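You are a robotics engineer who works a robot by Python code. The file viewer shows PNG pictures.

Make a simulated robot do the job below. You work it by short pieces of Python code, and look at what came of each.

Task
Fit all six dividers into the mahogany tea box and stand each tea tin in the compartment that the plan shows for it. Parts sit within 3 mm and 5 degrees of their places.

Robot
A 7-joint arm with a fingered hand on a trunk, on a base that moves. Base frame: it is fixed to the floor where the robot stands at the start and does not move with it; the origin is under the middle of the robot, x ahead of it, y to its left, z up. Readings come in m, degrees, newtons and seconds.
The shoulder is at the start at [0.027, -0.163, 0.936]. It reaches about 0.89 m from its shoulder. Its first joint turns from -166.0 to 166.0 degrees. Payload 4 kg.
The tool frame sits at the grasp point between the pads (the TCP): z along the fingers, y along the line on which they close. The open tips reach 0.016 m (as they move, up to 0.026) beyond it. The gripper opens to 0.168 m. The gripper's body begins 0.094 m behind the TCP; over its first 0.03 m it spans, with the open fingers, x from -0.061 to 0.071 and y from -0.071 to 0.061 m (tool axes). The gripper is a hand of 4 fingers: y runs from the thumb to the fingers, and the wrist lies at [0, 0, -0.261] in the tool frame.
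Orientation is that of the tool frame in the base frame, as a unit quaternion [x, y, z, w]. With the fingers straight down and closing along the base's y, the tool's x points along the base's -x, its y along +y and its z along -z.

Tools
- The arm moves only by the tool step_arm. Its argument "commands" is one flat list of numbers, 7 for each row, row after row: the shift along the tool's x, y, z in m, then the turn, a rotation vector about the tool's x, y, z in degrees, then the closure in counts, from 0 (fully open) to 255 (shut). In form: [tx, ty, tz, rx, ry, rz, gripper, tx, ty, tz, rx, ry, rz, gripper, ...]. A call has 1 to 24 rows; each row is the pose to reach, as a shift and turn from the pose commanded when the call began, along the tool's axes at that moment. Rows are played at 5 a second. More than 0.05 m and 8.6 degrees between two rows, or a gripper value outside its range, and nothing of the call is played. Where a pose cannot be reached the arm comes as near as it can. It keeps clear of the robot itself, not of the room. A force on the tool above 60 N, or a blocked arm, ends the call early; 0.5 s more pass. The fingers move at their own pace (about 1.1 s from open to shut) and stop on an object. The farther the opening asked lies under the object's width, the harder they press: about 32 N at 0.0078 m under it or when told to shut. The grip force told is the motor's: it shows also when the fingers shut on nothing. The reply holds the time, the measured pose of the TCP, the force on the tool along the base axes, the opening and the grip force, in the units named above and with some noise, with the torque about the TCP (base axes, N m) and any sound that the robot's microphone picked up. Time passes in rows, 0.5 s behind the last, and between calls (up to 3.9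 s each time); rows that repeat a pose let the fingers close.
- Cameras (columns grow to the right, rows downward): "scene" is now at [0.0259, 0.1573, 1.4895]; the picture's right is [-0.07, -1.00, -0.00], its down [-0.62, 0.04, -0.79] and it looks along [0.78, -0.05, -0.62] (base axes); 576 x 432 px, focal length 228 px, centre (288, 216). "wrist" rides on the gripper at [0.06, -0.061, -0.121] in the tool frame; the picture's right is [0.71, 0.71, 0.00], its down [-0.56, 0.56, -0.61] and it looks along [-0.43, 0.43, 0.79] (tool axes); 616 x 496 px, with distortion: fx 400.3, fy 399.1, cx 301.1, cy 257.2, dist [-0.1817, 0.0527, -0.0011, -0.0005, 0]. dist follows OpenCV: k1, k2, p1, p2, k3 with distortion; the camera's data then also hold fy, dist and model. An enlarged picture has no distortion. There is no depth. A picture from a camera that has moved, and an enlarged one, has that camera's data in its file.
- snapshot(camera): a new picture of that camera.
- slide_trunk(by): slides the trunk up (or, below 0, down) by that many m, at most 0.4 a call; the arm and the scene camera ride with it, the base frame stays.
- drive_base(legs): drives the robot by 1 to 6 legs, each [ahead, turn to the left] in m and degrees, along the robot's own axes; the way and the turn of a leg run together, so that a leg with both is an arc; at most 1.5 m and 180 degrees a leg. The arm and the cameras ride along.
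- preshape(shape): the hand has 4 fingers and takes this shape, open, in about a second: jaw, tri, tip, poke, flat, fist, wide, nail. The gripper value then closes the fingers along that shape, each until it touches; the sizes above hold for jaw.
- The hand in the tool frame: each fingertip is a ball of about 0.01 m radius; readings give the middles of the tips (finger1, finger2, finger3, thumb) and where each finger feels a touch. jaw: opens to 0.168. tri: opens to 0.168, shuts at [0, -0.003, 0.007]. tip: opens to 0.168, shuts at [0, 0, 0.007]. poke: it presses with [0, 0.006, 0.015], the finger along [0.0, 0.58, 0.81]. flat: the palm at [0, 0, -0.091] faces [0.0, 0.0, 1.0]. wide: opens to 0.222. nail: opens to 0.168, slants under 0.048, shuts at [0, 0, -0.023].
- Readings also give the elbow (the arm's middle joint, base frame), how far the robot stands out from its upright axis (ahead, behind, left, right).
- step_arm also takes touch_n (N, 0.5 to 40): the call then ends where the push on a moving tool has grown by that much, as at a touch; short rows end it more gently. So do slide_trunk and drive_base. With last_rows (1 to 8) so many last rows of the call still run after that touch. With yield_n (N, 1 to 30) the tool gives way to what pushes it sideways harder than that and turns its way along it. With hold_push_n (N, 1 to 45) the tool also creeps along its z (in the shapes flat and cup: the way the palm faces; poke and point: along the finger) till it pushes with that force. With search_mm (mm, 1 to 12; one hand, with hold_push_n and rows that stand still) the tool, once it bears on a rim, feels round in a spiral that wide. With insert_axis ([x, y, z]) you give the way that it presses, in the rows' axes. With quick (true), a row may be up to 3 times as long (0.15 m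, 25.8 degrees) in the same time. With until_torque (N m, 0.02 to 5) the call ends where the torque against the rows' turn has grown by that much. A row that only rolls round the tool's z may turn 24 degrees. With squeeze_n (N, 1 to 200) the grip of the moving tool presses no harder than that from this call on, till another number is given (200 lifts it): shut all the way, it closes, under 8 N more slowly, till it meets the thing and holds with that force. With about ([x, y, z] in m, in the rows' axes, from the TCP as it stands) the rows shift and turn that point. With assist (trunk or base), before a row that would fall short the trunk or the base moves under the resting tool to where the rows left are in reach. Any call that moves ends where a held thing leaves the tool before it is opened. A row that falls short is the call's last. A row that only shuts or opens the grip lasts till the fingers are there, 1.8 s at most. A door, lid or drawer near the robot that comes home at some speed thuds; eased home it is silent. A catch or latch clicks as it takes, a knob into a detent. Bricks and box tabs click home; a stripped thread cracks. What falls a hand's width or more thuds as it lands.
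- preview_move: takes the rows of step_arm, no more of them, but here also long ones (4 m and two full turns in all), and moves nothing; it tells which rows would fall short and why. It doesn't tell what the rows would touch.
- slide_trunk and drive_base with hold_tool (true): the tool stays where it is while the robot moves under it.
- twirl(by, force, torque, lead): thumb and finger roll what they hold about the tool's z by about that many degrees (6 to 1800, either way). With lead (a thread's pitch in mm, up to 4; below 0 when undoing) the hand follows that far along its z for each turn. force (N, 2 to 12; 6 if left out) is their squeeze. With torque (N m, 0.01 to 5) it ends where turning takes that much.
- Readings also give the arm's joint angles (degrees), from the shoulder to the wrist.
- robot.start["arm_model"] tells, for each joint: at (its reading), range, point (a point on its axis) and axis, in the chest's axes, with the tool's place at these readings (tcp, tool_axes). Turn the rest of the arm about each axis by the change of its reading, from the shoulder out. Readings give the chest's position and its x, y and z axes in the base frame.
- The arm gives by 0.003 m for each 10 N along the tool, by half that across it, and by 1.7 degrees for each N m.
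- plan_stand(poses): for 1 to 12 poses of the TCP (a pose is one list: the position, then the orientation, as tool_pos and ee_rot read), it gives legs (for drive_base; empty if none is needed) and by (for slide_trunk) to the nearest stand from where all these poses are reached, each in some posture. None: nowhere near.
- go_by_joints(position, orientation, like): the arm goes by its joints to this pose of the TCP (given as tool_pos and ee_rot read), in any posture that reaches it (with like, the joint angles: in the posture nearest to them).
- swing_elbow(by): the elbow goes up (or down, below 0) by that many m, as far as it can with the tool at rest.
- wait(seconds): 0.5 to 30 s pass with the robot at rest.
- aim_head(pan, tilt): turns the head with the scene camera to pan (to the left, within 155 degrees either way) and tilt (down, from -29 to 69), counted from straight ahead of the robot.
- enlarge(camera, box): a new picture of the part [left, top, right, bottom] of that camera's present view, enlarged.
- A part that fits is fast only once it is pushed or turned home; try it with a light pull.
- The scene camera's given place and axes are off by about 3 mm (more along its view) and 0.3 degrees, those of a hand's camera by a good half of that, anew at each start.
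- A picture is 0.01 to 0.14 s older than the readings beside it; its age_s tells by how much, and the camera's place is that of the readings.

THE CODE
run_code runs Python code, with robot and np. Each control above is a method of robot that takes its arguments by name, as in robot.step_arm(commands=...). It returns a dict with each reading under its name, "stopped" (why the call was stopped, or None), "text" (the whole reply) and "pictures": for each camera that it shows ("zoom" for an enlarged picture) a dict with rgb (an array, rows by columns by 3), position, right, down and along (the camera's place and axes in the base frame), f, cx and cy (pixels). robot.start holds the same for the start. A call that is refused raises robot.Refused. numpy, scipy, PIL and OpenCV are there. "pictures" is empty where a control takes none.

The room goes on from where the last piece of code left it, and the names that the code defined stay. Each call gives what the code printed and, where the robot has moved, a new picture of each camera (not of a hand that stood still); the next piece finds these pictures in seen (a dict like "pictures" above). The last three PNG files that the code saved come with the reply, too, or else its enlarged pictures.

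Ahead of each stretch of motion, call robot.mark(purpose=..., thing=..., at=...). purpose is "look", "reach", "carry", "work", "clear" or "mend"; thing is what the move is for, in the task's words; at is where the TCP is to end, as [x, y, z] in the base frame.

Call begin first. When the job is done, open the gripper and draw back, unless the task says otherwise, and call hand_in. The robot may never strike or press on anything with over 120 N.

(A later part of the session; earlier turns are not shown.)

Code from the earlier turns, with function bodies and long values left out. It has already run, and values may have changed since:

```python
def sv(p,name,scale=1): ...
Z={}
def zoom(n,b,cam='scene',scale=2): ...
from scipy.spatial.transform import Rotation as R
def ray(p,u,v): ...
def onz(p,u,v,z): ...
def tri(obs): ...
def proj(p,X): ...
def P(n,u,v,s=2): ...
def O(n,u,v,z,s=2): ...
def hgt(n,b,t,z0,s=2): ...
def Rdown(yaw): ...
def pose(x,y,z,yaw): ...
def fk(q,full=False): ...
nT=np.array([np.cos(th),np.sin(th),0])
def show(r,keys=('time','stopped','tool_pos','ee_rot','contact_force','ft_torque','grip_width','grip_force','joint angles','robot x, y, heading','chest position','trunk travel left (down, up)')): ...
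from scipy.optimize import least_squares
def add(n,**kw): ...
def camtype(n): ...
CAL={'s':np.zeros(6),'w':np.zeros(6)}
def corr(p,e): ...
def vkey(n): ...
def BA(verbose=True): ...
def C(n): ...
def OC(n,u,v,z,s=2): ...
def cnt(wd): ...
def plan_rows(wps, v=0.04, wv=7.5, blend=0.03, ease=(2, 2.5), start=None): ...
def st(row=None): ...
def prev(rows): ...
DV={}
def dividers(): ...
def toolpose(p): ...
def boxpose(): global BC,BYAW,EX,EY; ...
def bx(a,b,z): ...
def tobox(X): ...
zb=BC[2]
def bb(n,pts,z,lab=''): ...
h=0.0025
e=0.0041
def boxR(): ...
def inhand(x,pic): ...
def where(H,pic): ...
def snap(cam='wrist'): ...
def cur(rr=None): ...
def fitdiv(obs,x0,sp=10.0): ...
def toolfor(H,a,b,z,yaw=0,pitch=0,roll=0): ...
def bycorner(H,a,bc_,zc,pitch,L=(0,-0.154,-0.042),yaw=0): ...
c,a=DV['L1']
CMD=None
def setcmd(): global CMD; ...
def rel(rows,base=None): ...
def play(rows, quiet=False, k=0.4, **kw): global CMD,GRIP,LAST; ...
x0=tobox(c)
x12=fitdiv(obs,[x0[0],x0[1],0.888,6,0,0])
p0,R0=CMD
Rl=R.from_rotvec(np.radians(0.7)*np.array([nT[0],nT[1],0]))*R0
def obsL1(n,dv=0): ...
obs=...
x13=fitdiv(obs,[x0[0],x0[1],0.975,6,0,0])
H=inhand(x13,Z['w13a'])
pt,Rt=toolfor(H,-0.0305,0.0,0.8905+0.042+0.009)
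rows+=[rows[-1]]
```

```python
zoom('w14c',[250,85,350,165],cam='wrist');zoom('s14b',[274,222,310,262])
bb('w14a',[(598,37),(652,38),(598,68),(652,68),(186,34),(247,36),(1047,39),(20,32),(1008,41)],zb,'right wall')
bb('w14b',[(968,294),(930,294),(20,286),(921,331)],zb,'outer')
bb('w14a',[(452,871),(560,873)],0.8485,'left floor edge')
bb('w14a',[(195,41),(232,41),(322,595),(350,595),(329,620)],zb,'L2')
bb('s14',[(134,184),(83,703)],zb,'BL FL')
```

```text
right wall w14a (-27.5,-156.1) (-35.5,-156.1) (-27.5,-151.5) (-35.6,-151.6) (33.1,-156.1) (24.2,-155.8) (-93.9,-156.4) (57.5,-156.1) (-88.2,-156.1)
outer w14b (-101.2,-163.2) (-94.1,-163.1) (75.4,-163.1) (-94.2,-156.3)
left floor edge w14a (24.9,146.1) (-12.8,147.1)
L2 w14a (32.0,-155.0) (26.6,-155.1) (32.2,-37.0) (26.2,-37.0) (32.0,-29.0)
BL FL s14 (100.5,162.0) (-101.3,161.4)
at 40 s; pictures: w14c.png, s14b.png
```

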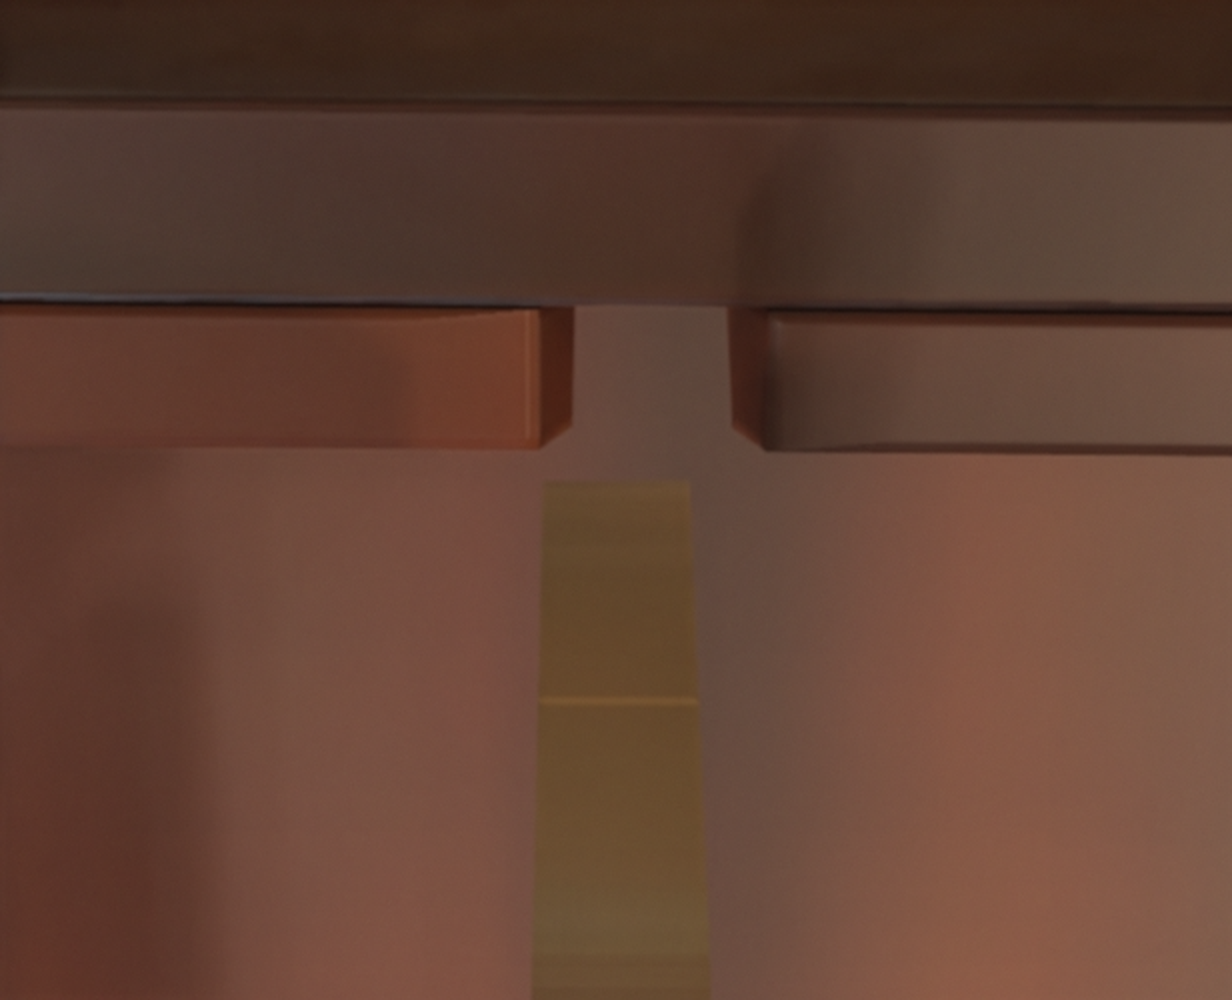

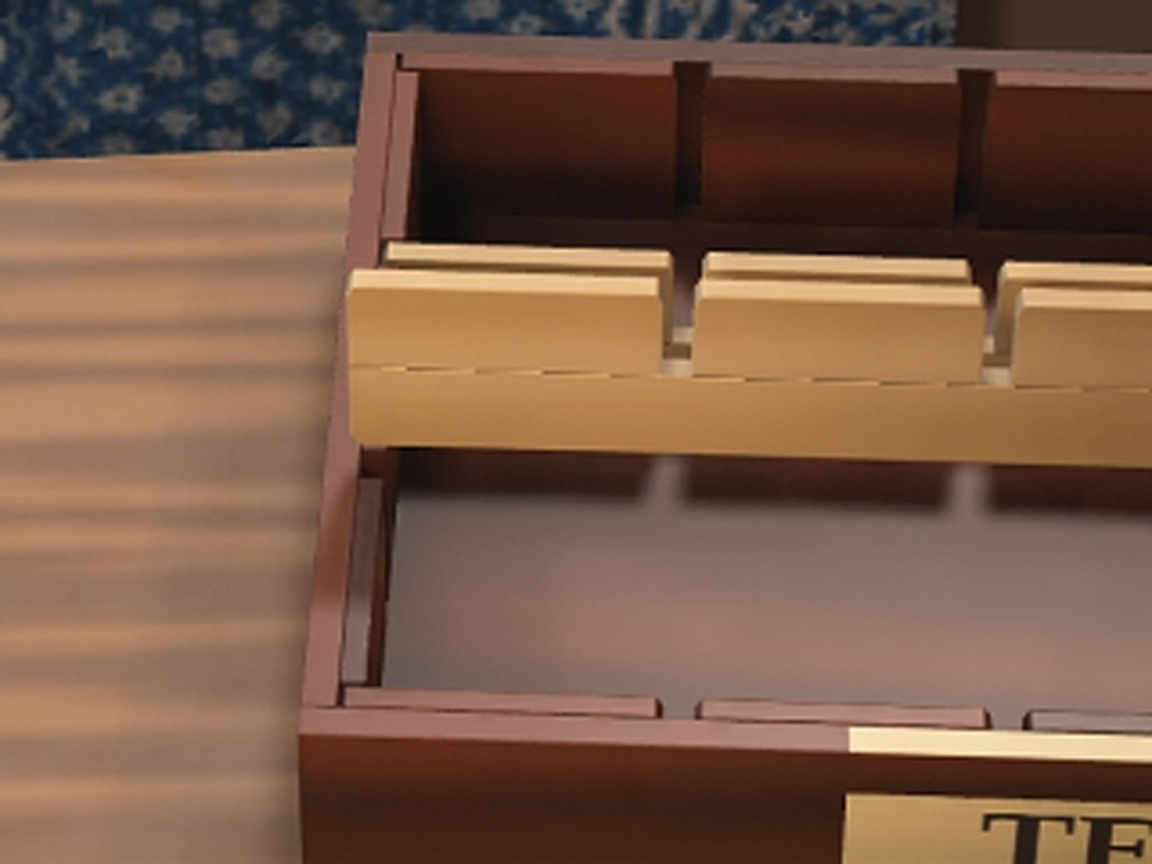

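```python
ZR=0.8905
def jointfit(dobs,bobs,x0,half=0.154,sp=10.0):
    def world(x,L):
        Rm=R.from_euler('zxy',[x[3],x[4],x[5]],degrees=True).apply(np.array(L,float))
        return bx(x[0]+Rm[0],x[1]+Rm[1],x[2]+Rm[2])
    def res(y):
        x=y[:6];ec={'w':y[6:12],'s':y[12:18]};o=[];cams={}
        def cam(n):
            if n not in cams: cams[n]=corr(Z[n],CAL[camtype(n)]+ec[camtype(n)])
            return cams[n]
        for n,L,u,v in dobs:
            X=world(x,L);pc=cam(n);d=(X-pc['position'])@pc['along']
            o+=list((proj(pc,X)[0]-[u/2,v/2])*d/pc['f']/(0.00018 if camtype(n)=='w' else 0.0004))
        for n,u,v,z,a_,b_ in bobs:
            X=tobox(onz(cam(n),u/2,v/2,z));s=0.00025 if camtype(n)=='w' else 0.0005
            if a_ is not None: o.append((X[0]-a_/1000)/s)
            if b_ is not None: o.append((X[1]-b_/1000)/s)
        o+=[x[4]/sp,x[5]/0.5]+list(ec['w']/np.array([.001]*3+[.002]*3))+list(ec['s']/np.array([.001]*3+[.001]*3))
        return np.array(o)
    s=least_squares(res,np.r_[x0,np.zeros(12)],x_scale=[.001,.001,.001,.1,.1,.1]+[.001]*12,loss='soft_l1',f_scale=2)
    x=s.x[:6];sd=np.sqrt(np.diag(np.linalg.inv(s.jac.T@s.jac)))[:6]
    print('a,b,z mm',x[:3]*1000,'yaw,pitch,roll',x[3:],'sd',sd*[1e3,1e3,1e3,1,1,1]);print(' res',np.round(res(s.x),1))
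    for L in [(0,half,-0.042),(0,-half,-0.042)]: print('  corner',L,tobox(world(x,L))*1000)
    return x
n='w14a'
dobs=[(n,(h,-0.153,0),597,215),(n,(-h,-0.153,0),638,215),('w14c',(h,-0.154,-0.021),540,702),('w14c',(-h,-0.154,-0.021),698,702),('w14c',(h,-0.153,-0.042),545,481),('w14c',(-h,-0.153,-0.042),690,481),
(n,(h,-0.0915-e,0),598,565),(n,(-h,-0.0915-e,0),632,565),(n,(h,-0.0915+e,0),599,601),(n,(-h,-0.0915+e,0),631,601),(n,(h,-0.0305-e,0),600,800),(n,(-h,-0.0305-e,0),628,800),(n,(h,-0.0305+e,0),600,822),
('s14b',(0,0.153,0),353,278),('s14b',(0,0.0915+e,0),657,286),('s14b',(0,0.0915-e,0),702,288),('s14b',(0,0.0305+e,0),979,294),('s14b',(0,0.0305-e,0),1024,297),('s14b',(-h,0.153,-0.042),356,444),('s14',(0,-0.0305+e,0),826,383),('s14',(0,-0.0305-e,0),857,386),('s14',(0,-0.0915+e,0),1066,392)]
bobs=[('w14c',540,308,ZR,-26.45,-155),('w14c',768,312,ZR,-34.55,-155),('w14c',540,448,ZR,-26.45,-150.3),('w14c',766,451,ZR,-34.55,-150.3),(n,186,34,ZR,34.55,-155),(n,247,36,ZR,26.45,-155),(n,1047,39,ZR,-94,-155),('w14b',968,294,ZR,-101,-162),('w14b',20,286,ZR,None,-162),
(n,452,871,0.8485,None,150),(n,322,595,ZR,33,-34.6),(n,350,595,ZR,28,-34.6),('w14b',68,578,ZR,94,-95.5),('w14b',79,604,ZR,94,-87.5),(n,904,595,ZR,-94,-95.5),
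('s14b',369,31,ZR,101,162),('s14b',299,734,ZR,-101,162),('s14b',400,54,ZR,94,155),('s14b',338,706,ZR,-94,155),('s14b',358,479,ZR,-34.55,155),('s14b',672,62,ZR,94,95.5),('s14b',712,63,ZR,94,87.5),('s14b',955,69,ZR,94,34.5),('s14b',995,71,ZR,94,26.5),('s14',490,699,ZR,-94.5,60),('s14',975,715,ZR,-94.5,-60),('s14',995,224,ZR,94,-87.5)]
x14=jointfit(dobs,bobs,[-0.0305,0,0.938,0,0,0])
```

```text
a,b,z mm [-29.9193   1.5444 940.0121] yaw,pitch,roll [ 0.1419 -0.088  -0.2914] sd [0.1762 0.1585 0.1998 0.0813 0.116  0.2141]
 res [ -0.8  -1.    0.5  -0.9  -0.1   1.8   0.4   2.    0.1   2.   -0.    2.2   0.3  -1.1  -0.2  -1.   -0.3   0.5   0.1   0.5   0.   -1.1  -0.9  -1.1   0.2   2.
   1.3   0.    0.4   0.1  -0.5  -0.2   0.6   0.5  -0.1  -0.3   1.7   0.3   1.    1.4   1.9   0.    1.9  -0.2  -0.3  -0.7  -0.2  -0.4  -0.2   0.5  -0.5   0.6
   0.7   1.1  -2.9   1.9   1.9  -0.7   0.5  -0.2   0.6  -0.5   3.3   0.7  -1.1   0.5  -1.4   0.2  -0.5  -1.2   4.8 239.5   0.9  -0.7  -0.3  -1.7   0.   -1.1
   0.1  -1.1  -0.4  -0.5  -0.2   0.4  -0.1  -0.9   0.5   0.6  -0.1  -0.5  -1.1  -0.8  -1.   -1.7  -0.2  -1.2  -0.   -0.6  -0.6   1.6  -0.8  -0.   -0.7  -0.7
   0.4  -0.4  -0.2  -0.   -0.1   0.2]
  corner (0, 0.154, -0.042) [-30.0859 155.4792 897.7743]
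  corner (0, -0.154, -0.042) [ -29.3256 -152.5194  898.2511]
at 40 s; pictures: none, as the robot has not moved
```

```python
H=inhand(x14,Z['w14a']);setcmd()
rows=[(*toolfor(H,-0.0305,0.0,z,0,0,0),255) for z in (0.9375,0.935,0.9335,0.931,0.928,0.928)]
play(rows,touch_n=4);where(H,snap())
zoom('w15a',[170,100,430,440],cam='wrist');zoom('s15',[274,212,346,266])
```

```text
t=41.5 stop=None p=[ 0.9078 -0.2341  0.9257] F=[0.7, 0.4, -0.1] T=[-0.04, 0.0, -0.06] w=0.0125 gf=32.5 q=[40.1, -34.8, 47.0, 64.5, -5.8, 68.9, -129.1] chest z=1.1052 err mm=[ 0.0683 -0.8544  0.8547] deg=[0.3803 0.1526 0.1371]
    fingertips: [[0.0126, 0.0005, 0.0044], [0.0001, 0.012, 0.0048], [-0.0109, 0.0007, 0.0045], [0.0005, -0.0109, 0.004]] | touch: [[0.0078, -0.0036, 0.0047], [-0.0038, 0.0079, 0.0048], [-0.0081, 0.0031, 0.0052], [0.0033, -0.0062, 0.0041]] | joints allow a turn about the tool's z of: [310.0, -110.0]
part a,b,z [-30.4738  -0.82   929.5506] yaw,pitch,roll [0.1378 0.3213 0.2542]
at 42 s; pictures: scene, wrist, w15a.png, s15.png
```

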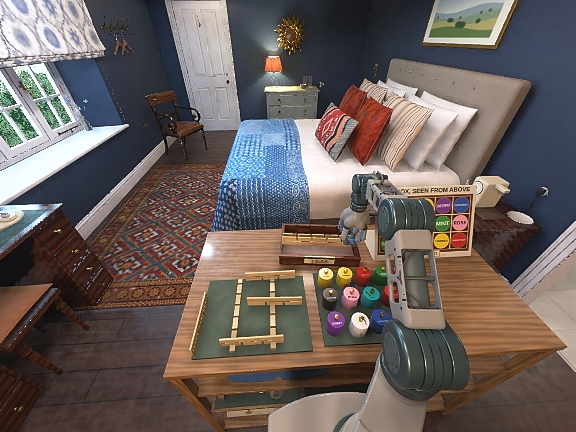

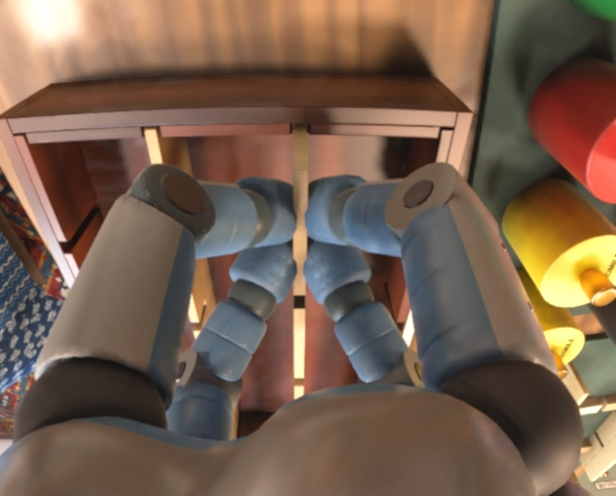

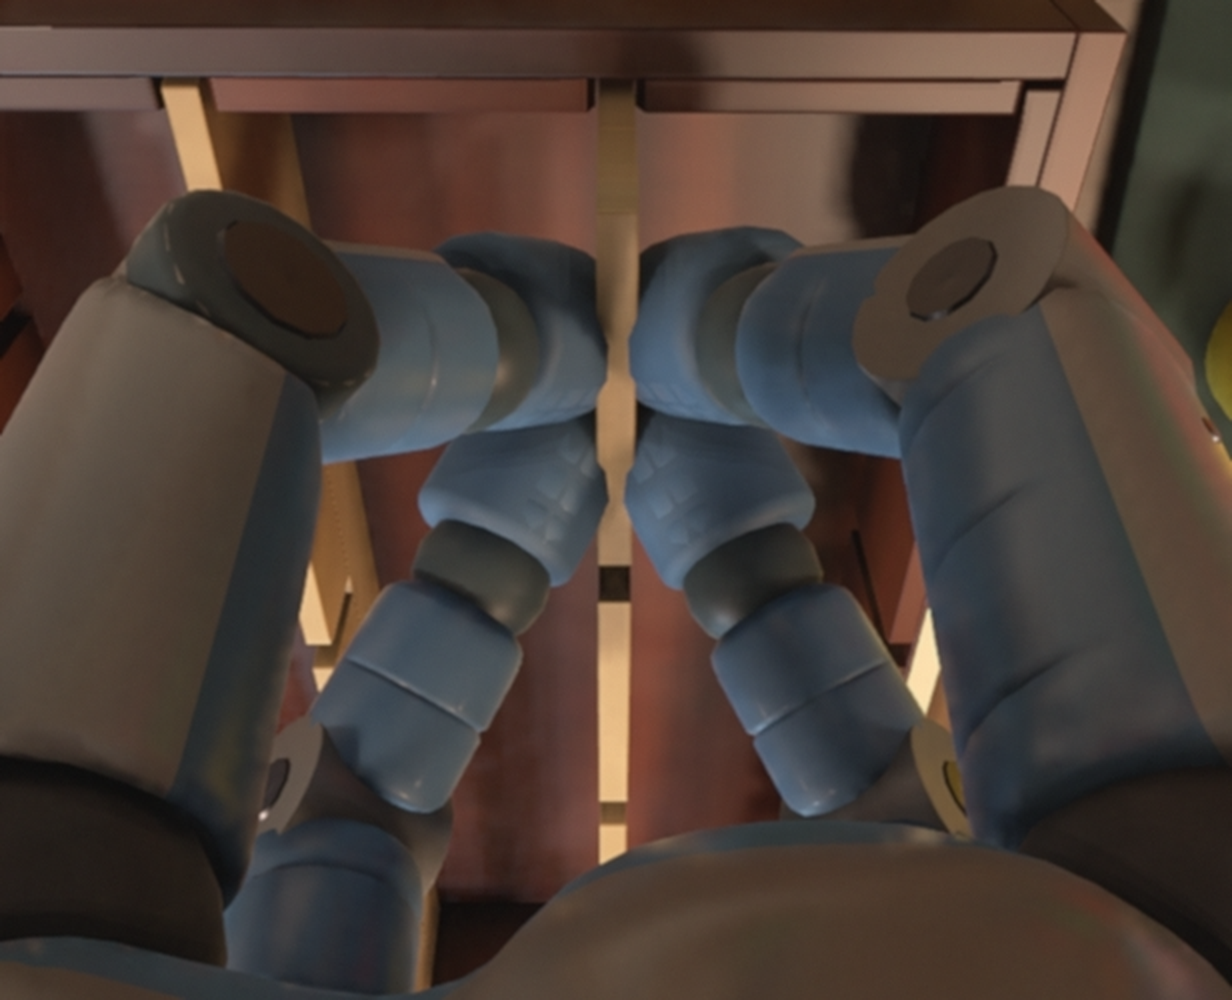

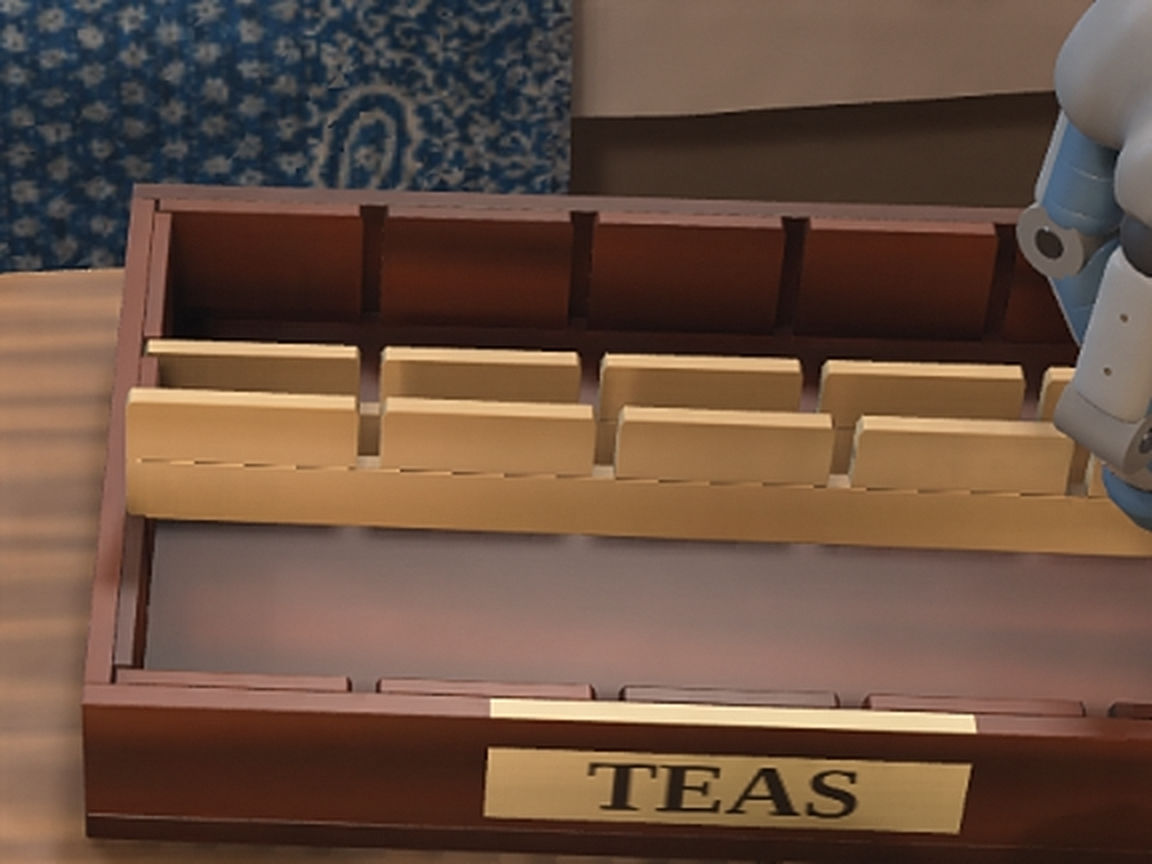

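```python
setcmd()
rows=[(*toolfor(H,-0.0305,-0.0005,z,0.05,0.0,0.1),255) for z in np.linspace(0.9295,0.8875,10)[1:]]
play(rows,touch_n=6);where(H,snap())
zoom('w16a',[170,100,430,440],cam='wrist');zoom('s16',[274,212,346,266])
```

```text
t=44.0 stop=stopped in row 9: the force on the tool changed by as much as was asked; the commanded pose now lies on the row's line, as far along as the tool got p=[ 0.907  -0.2329  0.8893] F=[-0.6, 0.3, 0.9] T=[-0.08, 0.0, 0.03] w=0.0124 gf=32.0 q=[40.4, -35.9, 50.1, 66.5, -3.5, 63.8, -130.6] chest z=1.1051 err mm=[-0.7039  0.8831  5.0476] deg=[-0.155   0.1594  0.0226]
    fingertips: [[0.0126, 0.0005, 0.0044], [0.0, 0.0124, 0.0041], [-0.0109, 0.0007, 0.0045], [0.0005, -0.0109, 0.004]] | touch: [[0.0073, -0.0046, 0.0051], [-0.0043, 0.0078, 0.003], [-0.0072, 0.003, 0.0049], [0.0035, -0.0062, 0.0041]] | joints allow a turn about the tool's z of: [310.0, -40.0] | stopped in row 9: the force on the tool changed by as much as was asked; the commanded pose now lies on the row's line, as far along as the tool got
part a,b,z [-31.4681   0.1582 892.128 ] yaw,pitch,roll [ 0.0721 -0.1938  0.209 ]
at 44 s; pictures: scene, wrist, w16a.png, s16.png
```

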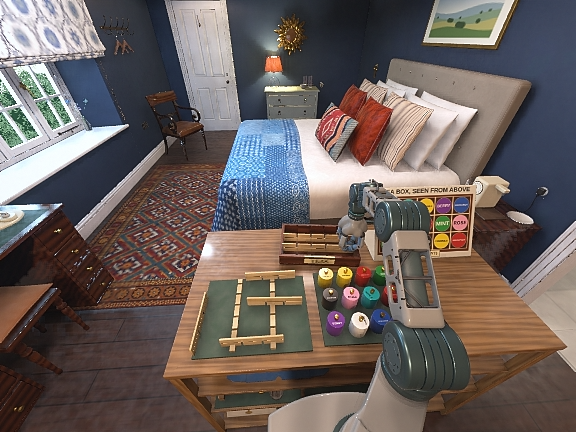

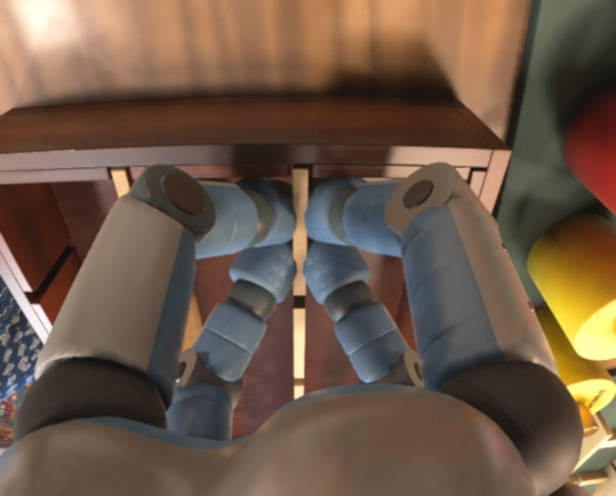

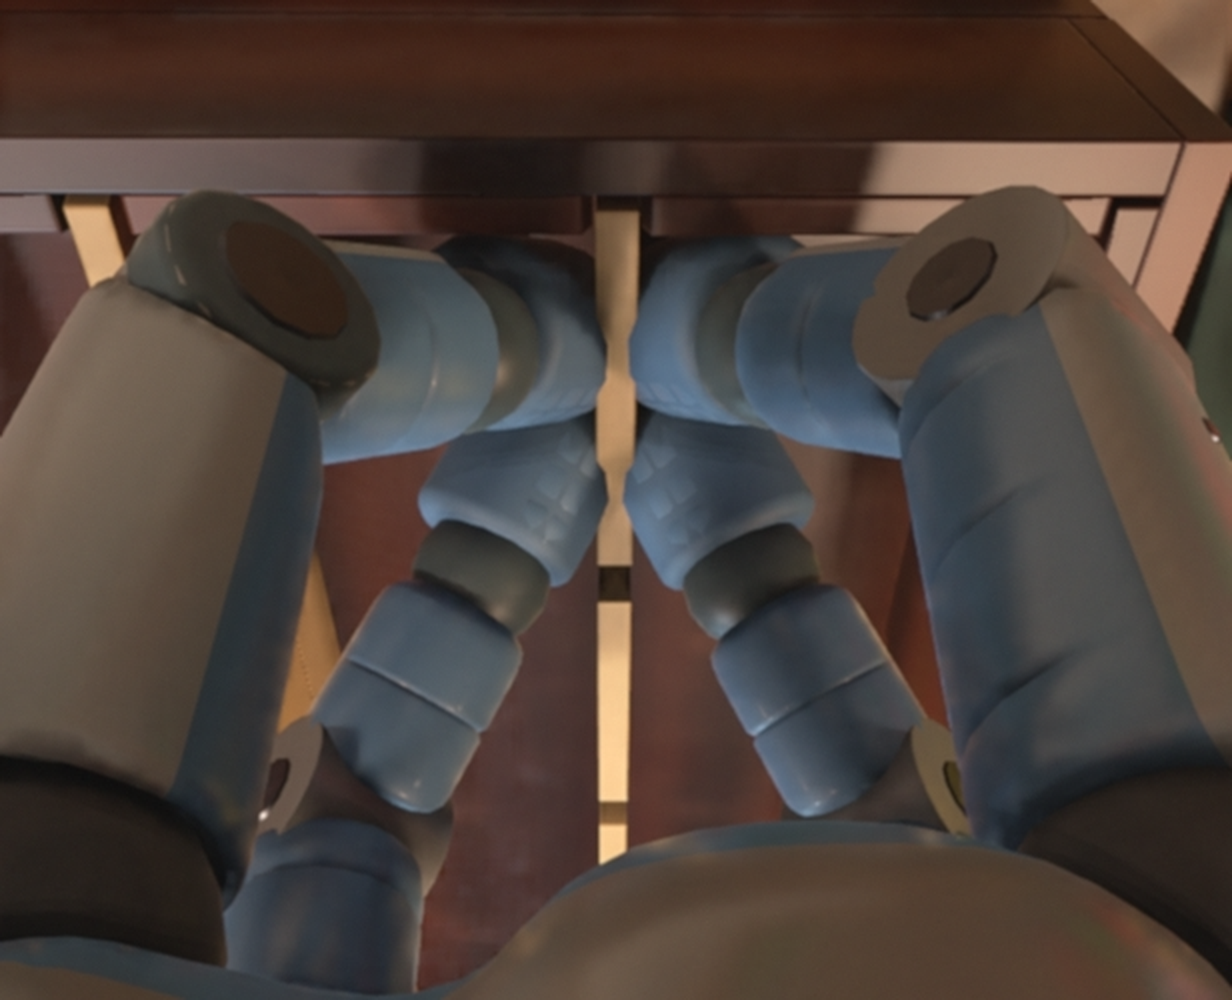

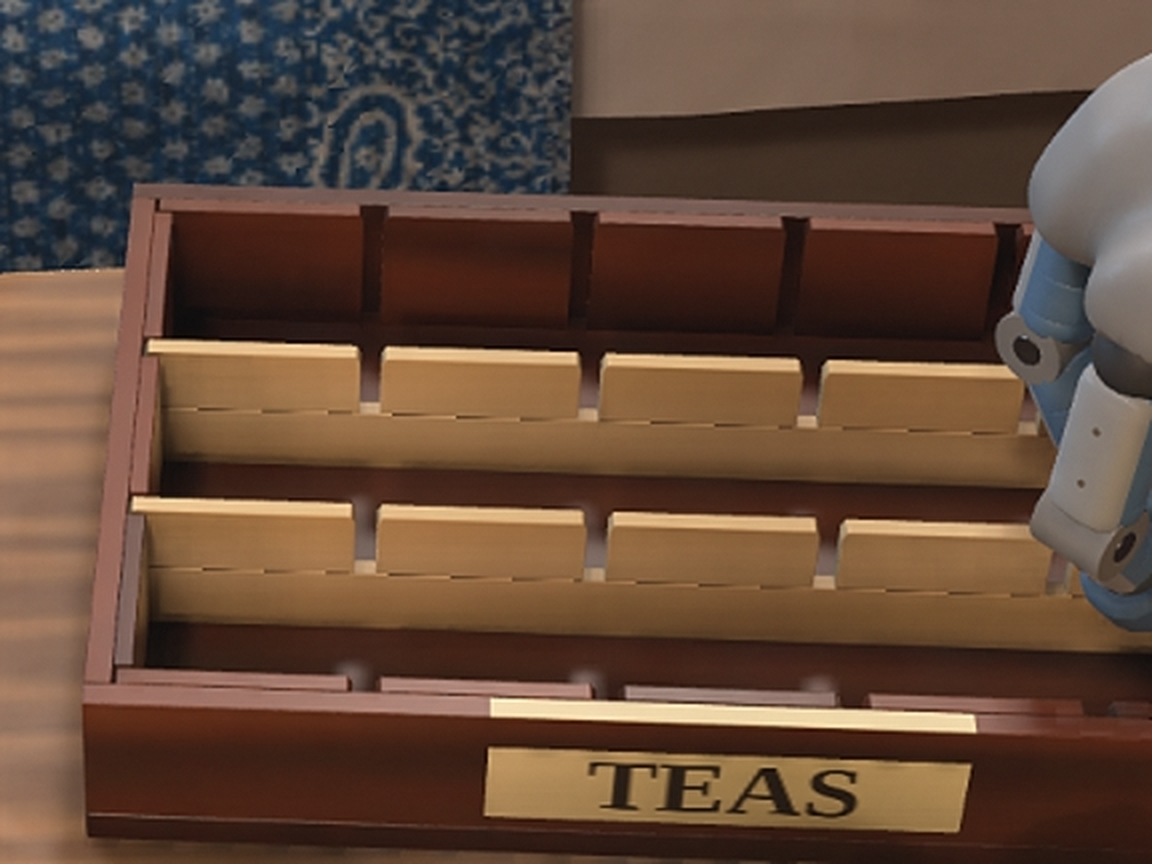

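```python
bb('s16',[(133,503),(351,510),(381,511),(582,516),(611,518),(814,523),(843,525)],ZR,'L1');bb('s16',[(149,346),(358,352),(384,353),(577,358),(605,359),(797,364),(825,366)],ZR,'L2')
bb('s16',[(360,206),(388,207),(569,211),(598,212),(350,679),(380,680),(592,686),(624,687)],ZR,'grooves')
bb('w16a',[(597,208),(640,208),(597,196),(65,204),(110,204)],ZR,'w')
c,a=DV['S3'];g=np.r_[c[:2],0.8893];R1=Rdown(a+135+0.5)
p0,R0=cur()
```

```text
L1 s16 (-30.7,153.6) (-30.8,95.9) (-30.8,88.0) (-30.3,35.0) (-30.7,27.4) (-30.1,-25.8) (-30.5,-33.4)
L2 s16 (30.7,153.3) (30.8,95.2) (30.8,88.0) (31.1,34.6) (31.0,26.8) (31.3,-26.1) (30.9,-33.7)
grooves s16 (93.5,95.7) (93.4,87.6) (93.9,35.1) (93.8,26.7) (-90.4,95.0) (-90.4,87.4) (-90.0,34.3) (-90.0,26.3)
w w16a (-29.8,-154.0) (-34.8,-154.0) (-29.8,-155.5) (31.7,-154.4) (26.5,-154.4)
at 44 s; pictures: none, as the robot has not moved
```

```python
setcmd();p0,R0=CMD
robot.mark(purpose='clear',thing='second long divider',at=list(p0+[0,0,0.04]))
rows=[(p0+0.0005*EY,R0,cnt(0.016))]
GRIP=cnt(0.016)
rest=plan_rows([(p0+[0,0,0.02]+0.002*EY,R0,cnt(0.016),0.015),(p0+[0,0,0.055]+0.03*EY,R0,cnt(0.02),0.035),(g+[0.008,-0.04,0.055],R1,cnt(0.024)),(g+[0,0,0.028],R1,cnt(0.024),0.025)],start=(p0,R0),v=0.045,blend=0.02)
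rows+=rest+[rest[-1]]
if 'every row' in prev(rows):
    play(rows[:5],k=0)
    robot.mark(purpose='reach',thing='short divider',at=list(g))
    play(rows[5:])
    zoom('w17a',[170,0,430,400],cam='wrist');zoom('s17',[270,208,366,280])
```

```text
14 rows: every row is in reach
fingertips at the last pose, as now bent (base frame): [[0.847, 0.102, 0.911], [0.85, 0.119, 0.912], [0.866, 0.115, 0.911], [0.863, 0.1, 0.912]]
t=45.6 stop=None p=[ 0.909  -0.168   0.9443] F=[0.6, -0.6, -0.9] T=[0.03, 0.01, -0.02] w=0.0195 gf=0.0 q=[37.5, -39.6, 41.2, 70.7, -3.8, 67.9, -124.0] chest z=1.1058 err mm=[0.2206 1.3428 0.023 ] deg=[ 0.0141 -0.2968 -0.2758]
    fingertips: [[0.0191, -0.001, 0.0069], [0.0, 0.0186, 0.0058], [-0.0194, 0.0009, 0.0056], [0.0006, -0.0195, 0.0059]] | joints allow a turn about the tool's z of: [310.0, -50.0]
t=47.7 stop=None p=[0.8563 0.1103 0.9163] F=[0.2, 0.6, -0.1] T=[-0.02, -0.02, 0.02] w=0.0234 gf=0.0 q=[24.5, -61.1, 35.2, 86.8, 0.6, 57.7, -99.3] chest z=1.1044 err mm=[ 1.6216  0.7757 -1.0115] deg=[-0.0928 -0.4718 -0.0881]
    fingertips: [[0.0208, 0.0004, 0.0069], [0.0, 0.0209, 0.0073], [-0.0207, 0.0004, 0.007], [-0.0001, -0.0209, 0.0065]] | joints allow a turn about the tool's z of: [280.0, -70.0]
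at 48 s; pictures: scene, wrist, w17a.png, s17.png
```

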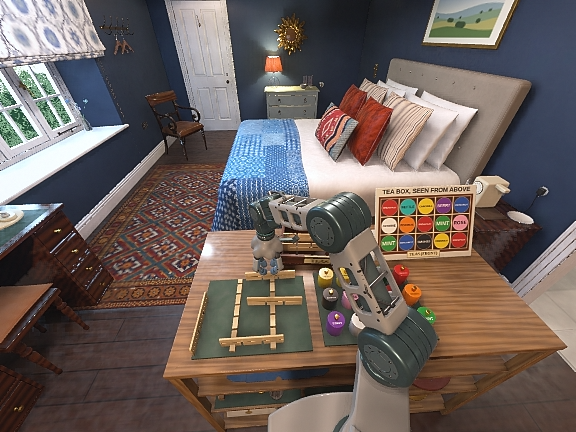

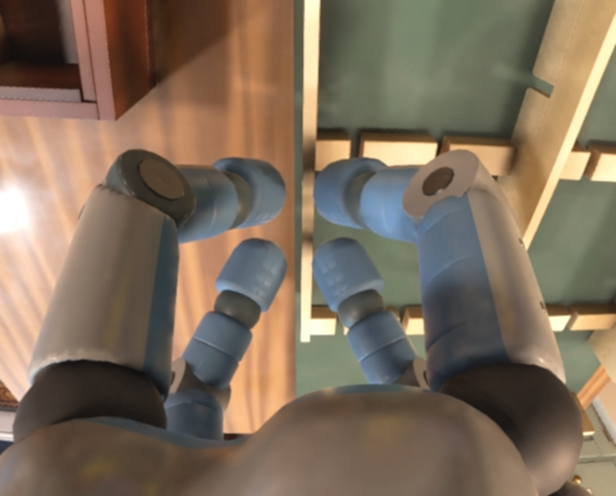

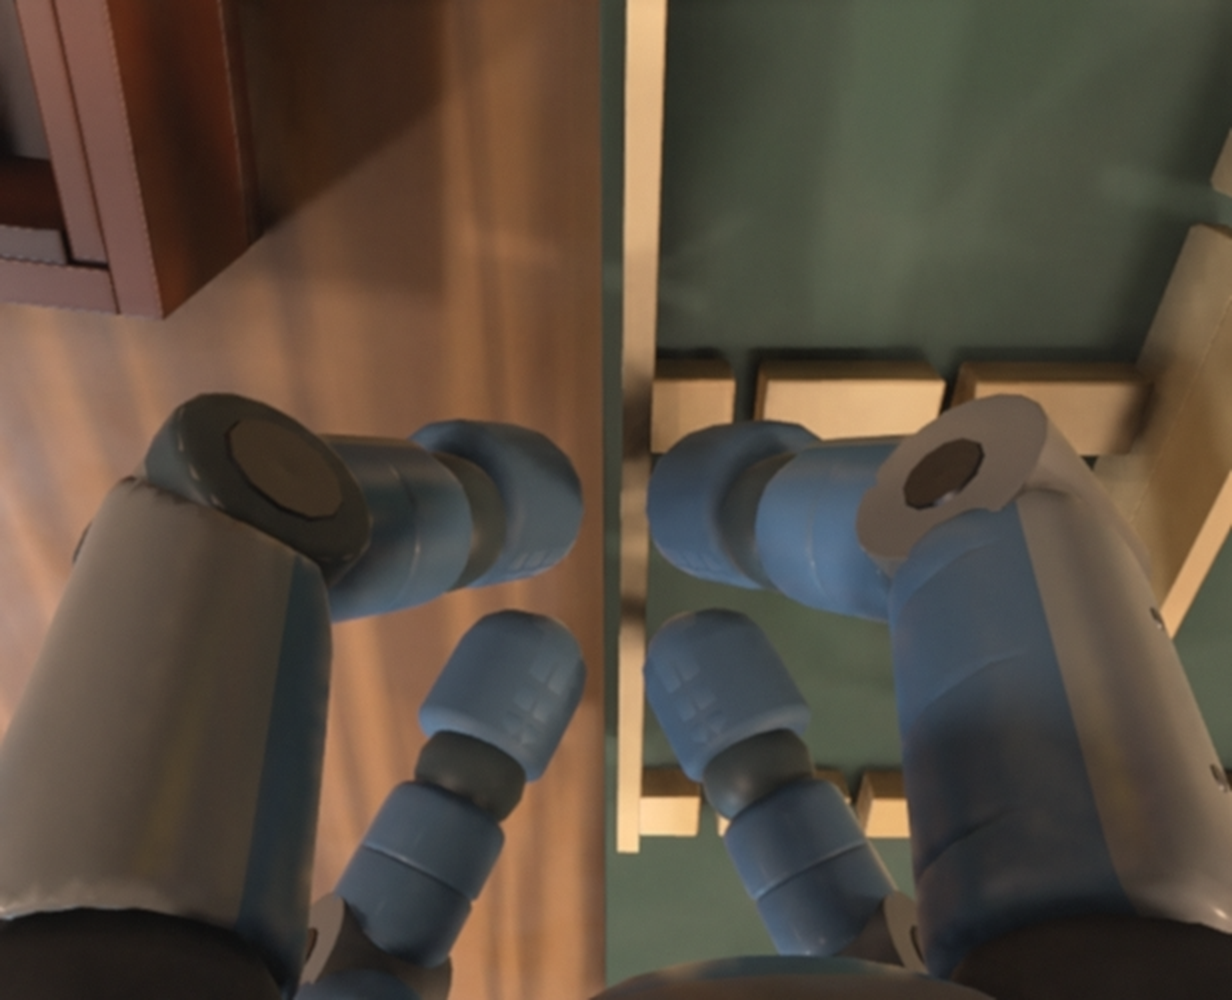

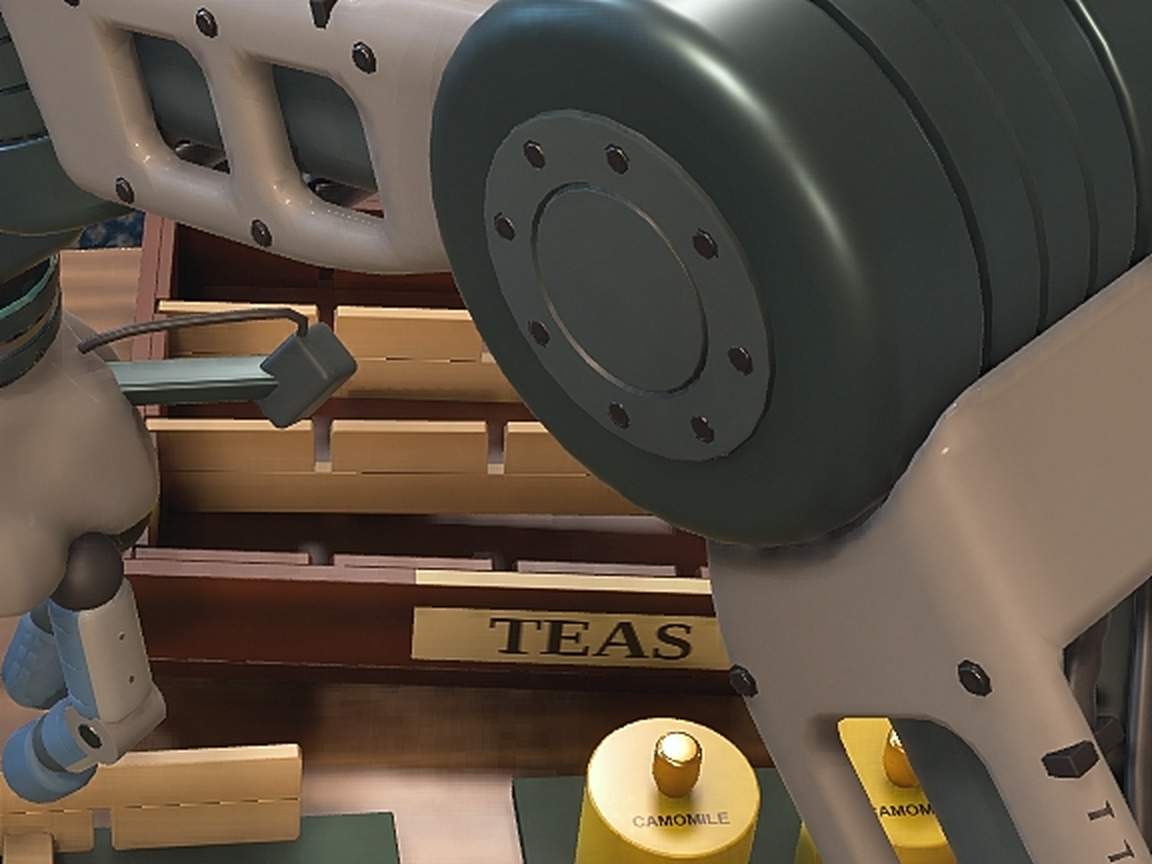

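```python
def grab(n,near,far,ztop=0.8873,dz=0.002):
    A=OC(n,*near,ztop);B=OC(n,*far,ztop);u_=(B-A)/np.linalg.norm(B-A);cc=B-u_*0.0925
    ang=np.degrees(np.arctan2(-u_[1],-u_[0]));print('centre',cc,'angle',ang)
    setcmd()
    tg=np.r_[cc[:2],ztop+dz];Rg=Rdown(ang+135+0.4)
    rows=plan_rows([(tg+[0,0,0.016],Rg,GRIP),(tg,Rg,GRIP)],v=0.012,blend=0.005,start=CMD)
    rows+=[(tg,Rg,255)]*2
    return rows
print(DV['S3'])
rows=grab('w17a',(647,2),(628,852))
if 'every row' in prev(rows):
    play(rows)
    zoom('w18a',[170,0,430,400],cam='wrist');zoom('s18',[232,244,312,304])
```

```text
(array([0.8546, 0.1095, 0.8866]), np.float64(-100.28245137316881))
centre [0.8523 0.1113 0.8873] angle -100.23760612879377
6 rows: every row is in reach
fingertips at the last pose, as now bent (base frame): [[0.836, 0.098, 0.882], [0.841, 0.127, 0.882], [0.87, 0.122, 0.882], [0.865, 0.093, 0.882]]
t=50.5 stop=None p=[0.8512 0.1112 0.8892] F=[0.7, -0.2, 0.3] T=[-0.01, 0.04, 0.02] w=0.0112 gf=25.7 q=[24.9, -61.5, 37.7, 88.6, 0.0, 53.8, -98.8] chest z=1.1044 err mm=[-1.0656 -0.0688 -0.0891] deg=[0.087  0.0704 0.0312]
    mean force: [0.01, 0.25, 0.64] | fingertips: [[0.0087, 0.0005, 0.0037], [-0.0005, 0.0094, 0.0035], [-0.0087, -0.0006, 0.004], [-0.0006, -0.0088, 0.0019]] | joints allow a turn about the tool's z of: [280.0, -70.0]
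at 50 s; pictures: scene, wrist, w18a.png, s18.png
```

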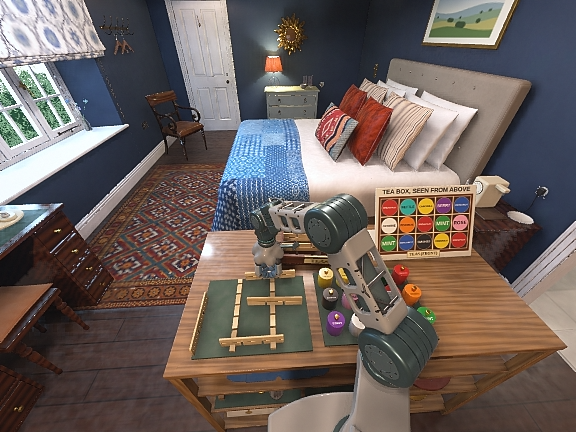

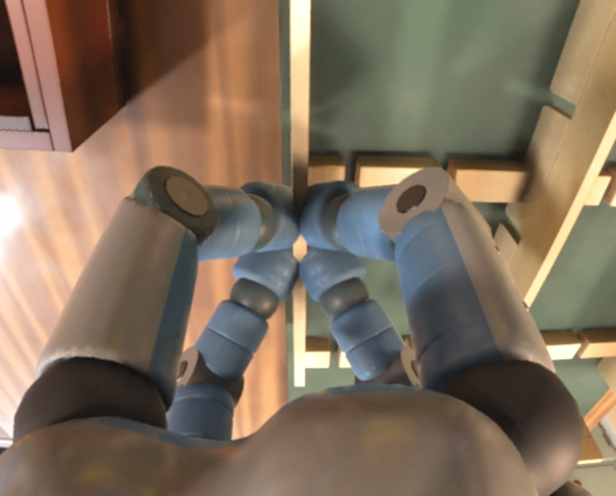

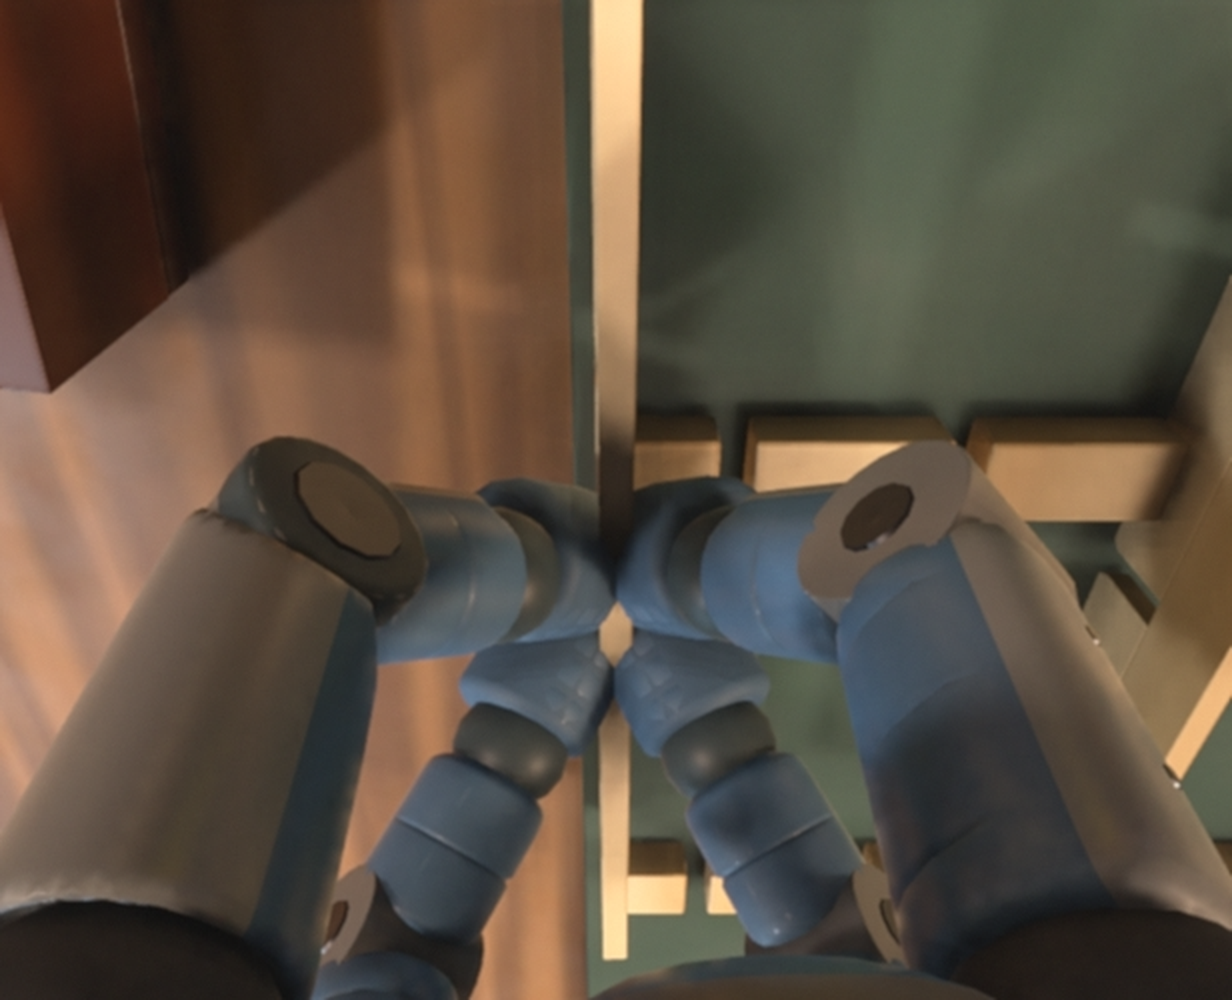

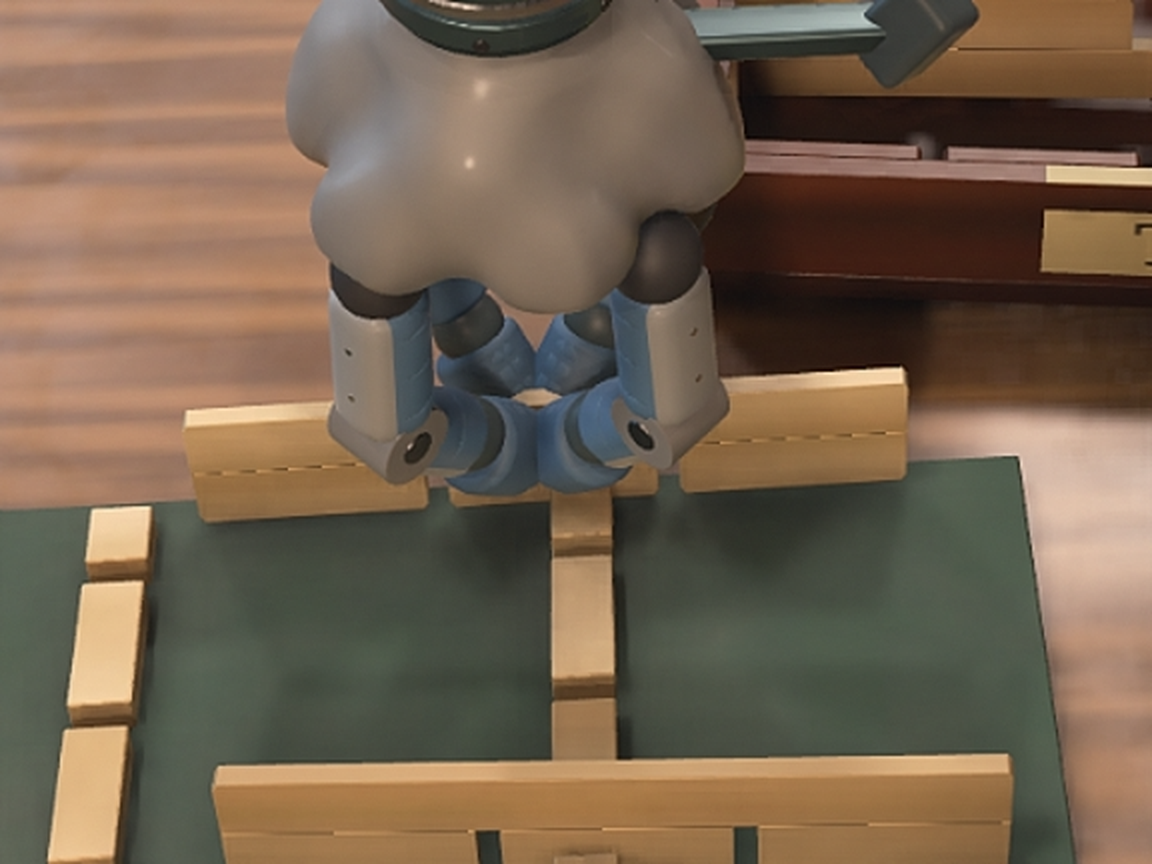

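```python
print(tri([(C('w17a'),628/2,852/2),(C('w18a'),615/2,959/2)]))
robot.mark(purpose='mend',thing='short divider',at=[0.8515,0.1112,0.8858])
setcmd();p0,R0=CMD
go=cnt(0.02);tg=p0+[0,0,-0.0035]
rows=[(p0+[0,0,0.003],R0,255),(p0+[0,0,0.003],R0,go),(p0,R0,go),(tg,R0,go),(tg,R0,255),(tg,R0,255)]
play(rows)
zoom('w18a',[170,0,430,400],cam='wrist');zoom('s18',[232,244,312,304])
```

```text
(array([0.8644, 0.1832, 0.9039]), [0.001217050437170534, 0.0012170504371704929])
t=53.1 stop=None p=[0.8535 0.1119 0.8847] F=[-0.6, -0.3, 0.3] T=[0.0, 0.01, -0.01] w=0.0138 gf=32.1 q=[24.8, -61.4, 38.1, 88.6, 0.0, 53.3, -98.8] chest z=1.1044 err mm=[ 2.2422  0.7231 -0.9788] deg=[ 0.0127 -0.0098 -0.0146]
    mean force: [-0.03, 0.23, 0.6] | fingertips: [[0.0087, 0.0005, 0.0037], [0.0001, 0.0103, 0.0044], [-0.0083, -0.0003, 0.004], [-0.0001, -0.009, 0.0023]] | touch: [[0.0064, -0.0004, 0.0038], [-0.0004, 0.0063, 0.0051], [-0.0062, -0.0002, 0.0025], [-0.0009, -0.0054, 0.0037]] | joints allow a turn about the tool's z of: [280.0, -70.0]
at 53 s; pictures: scene, wrist, w18a.png, s18.png
```

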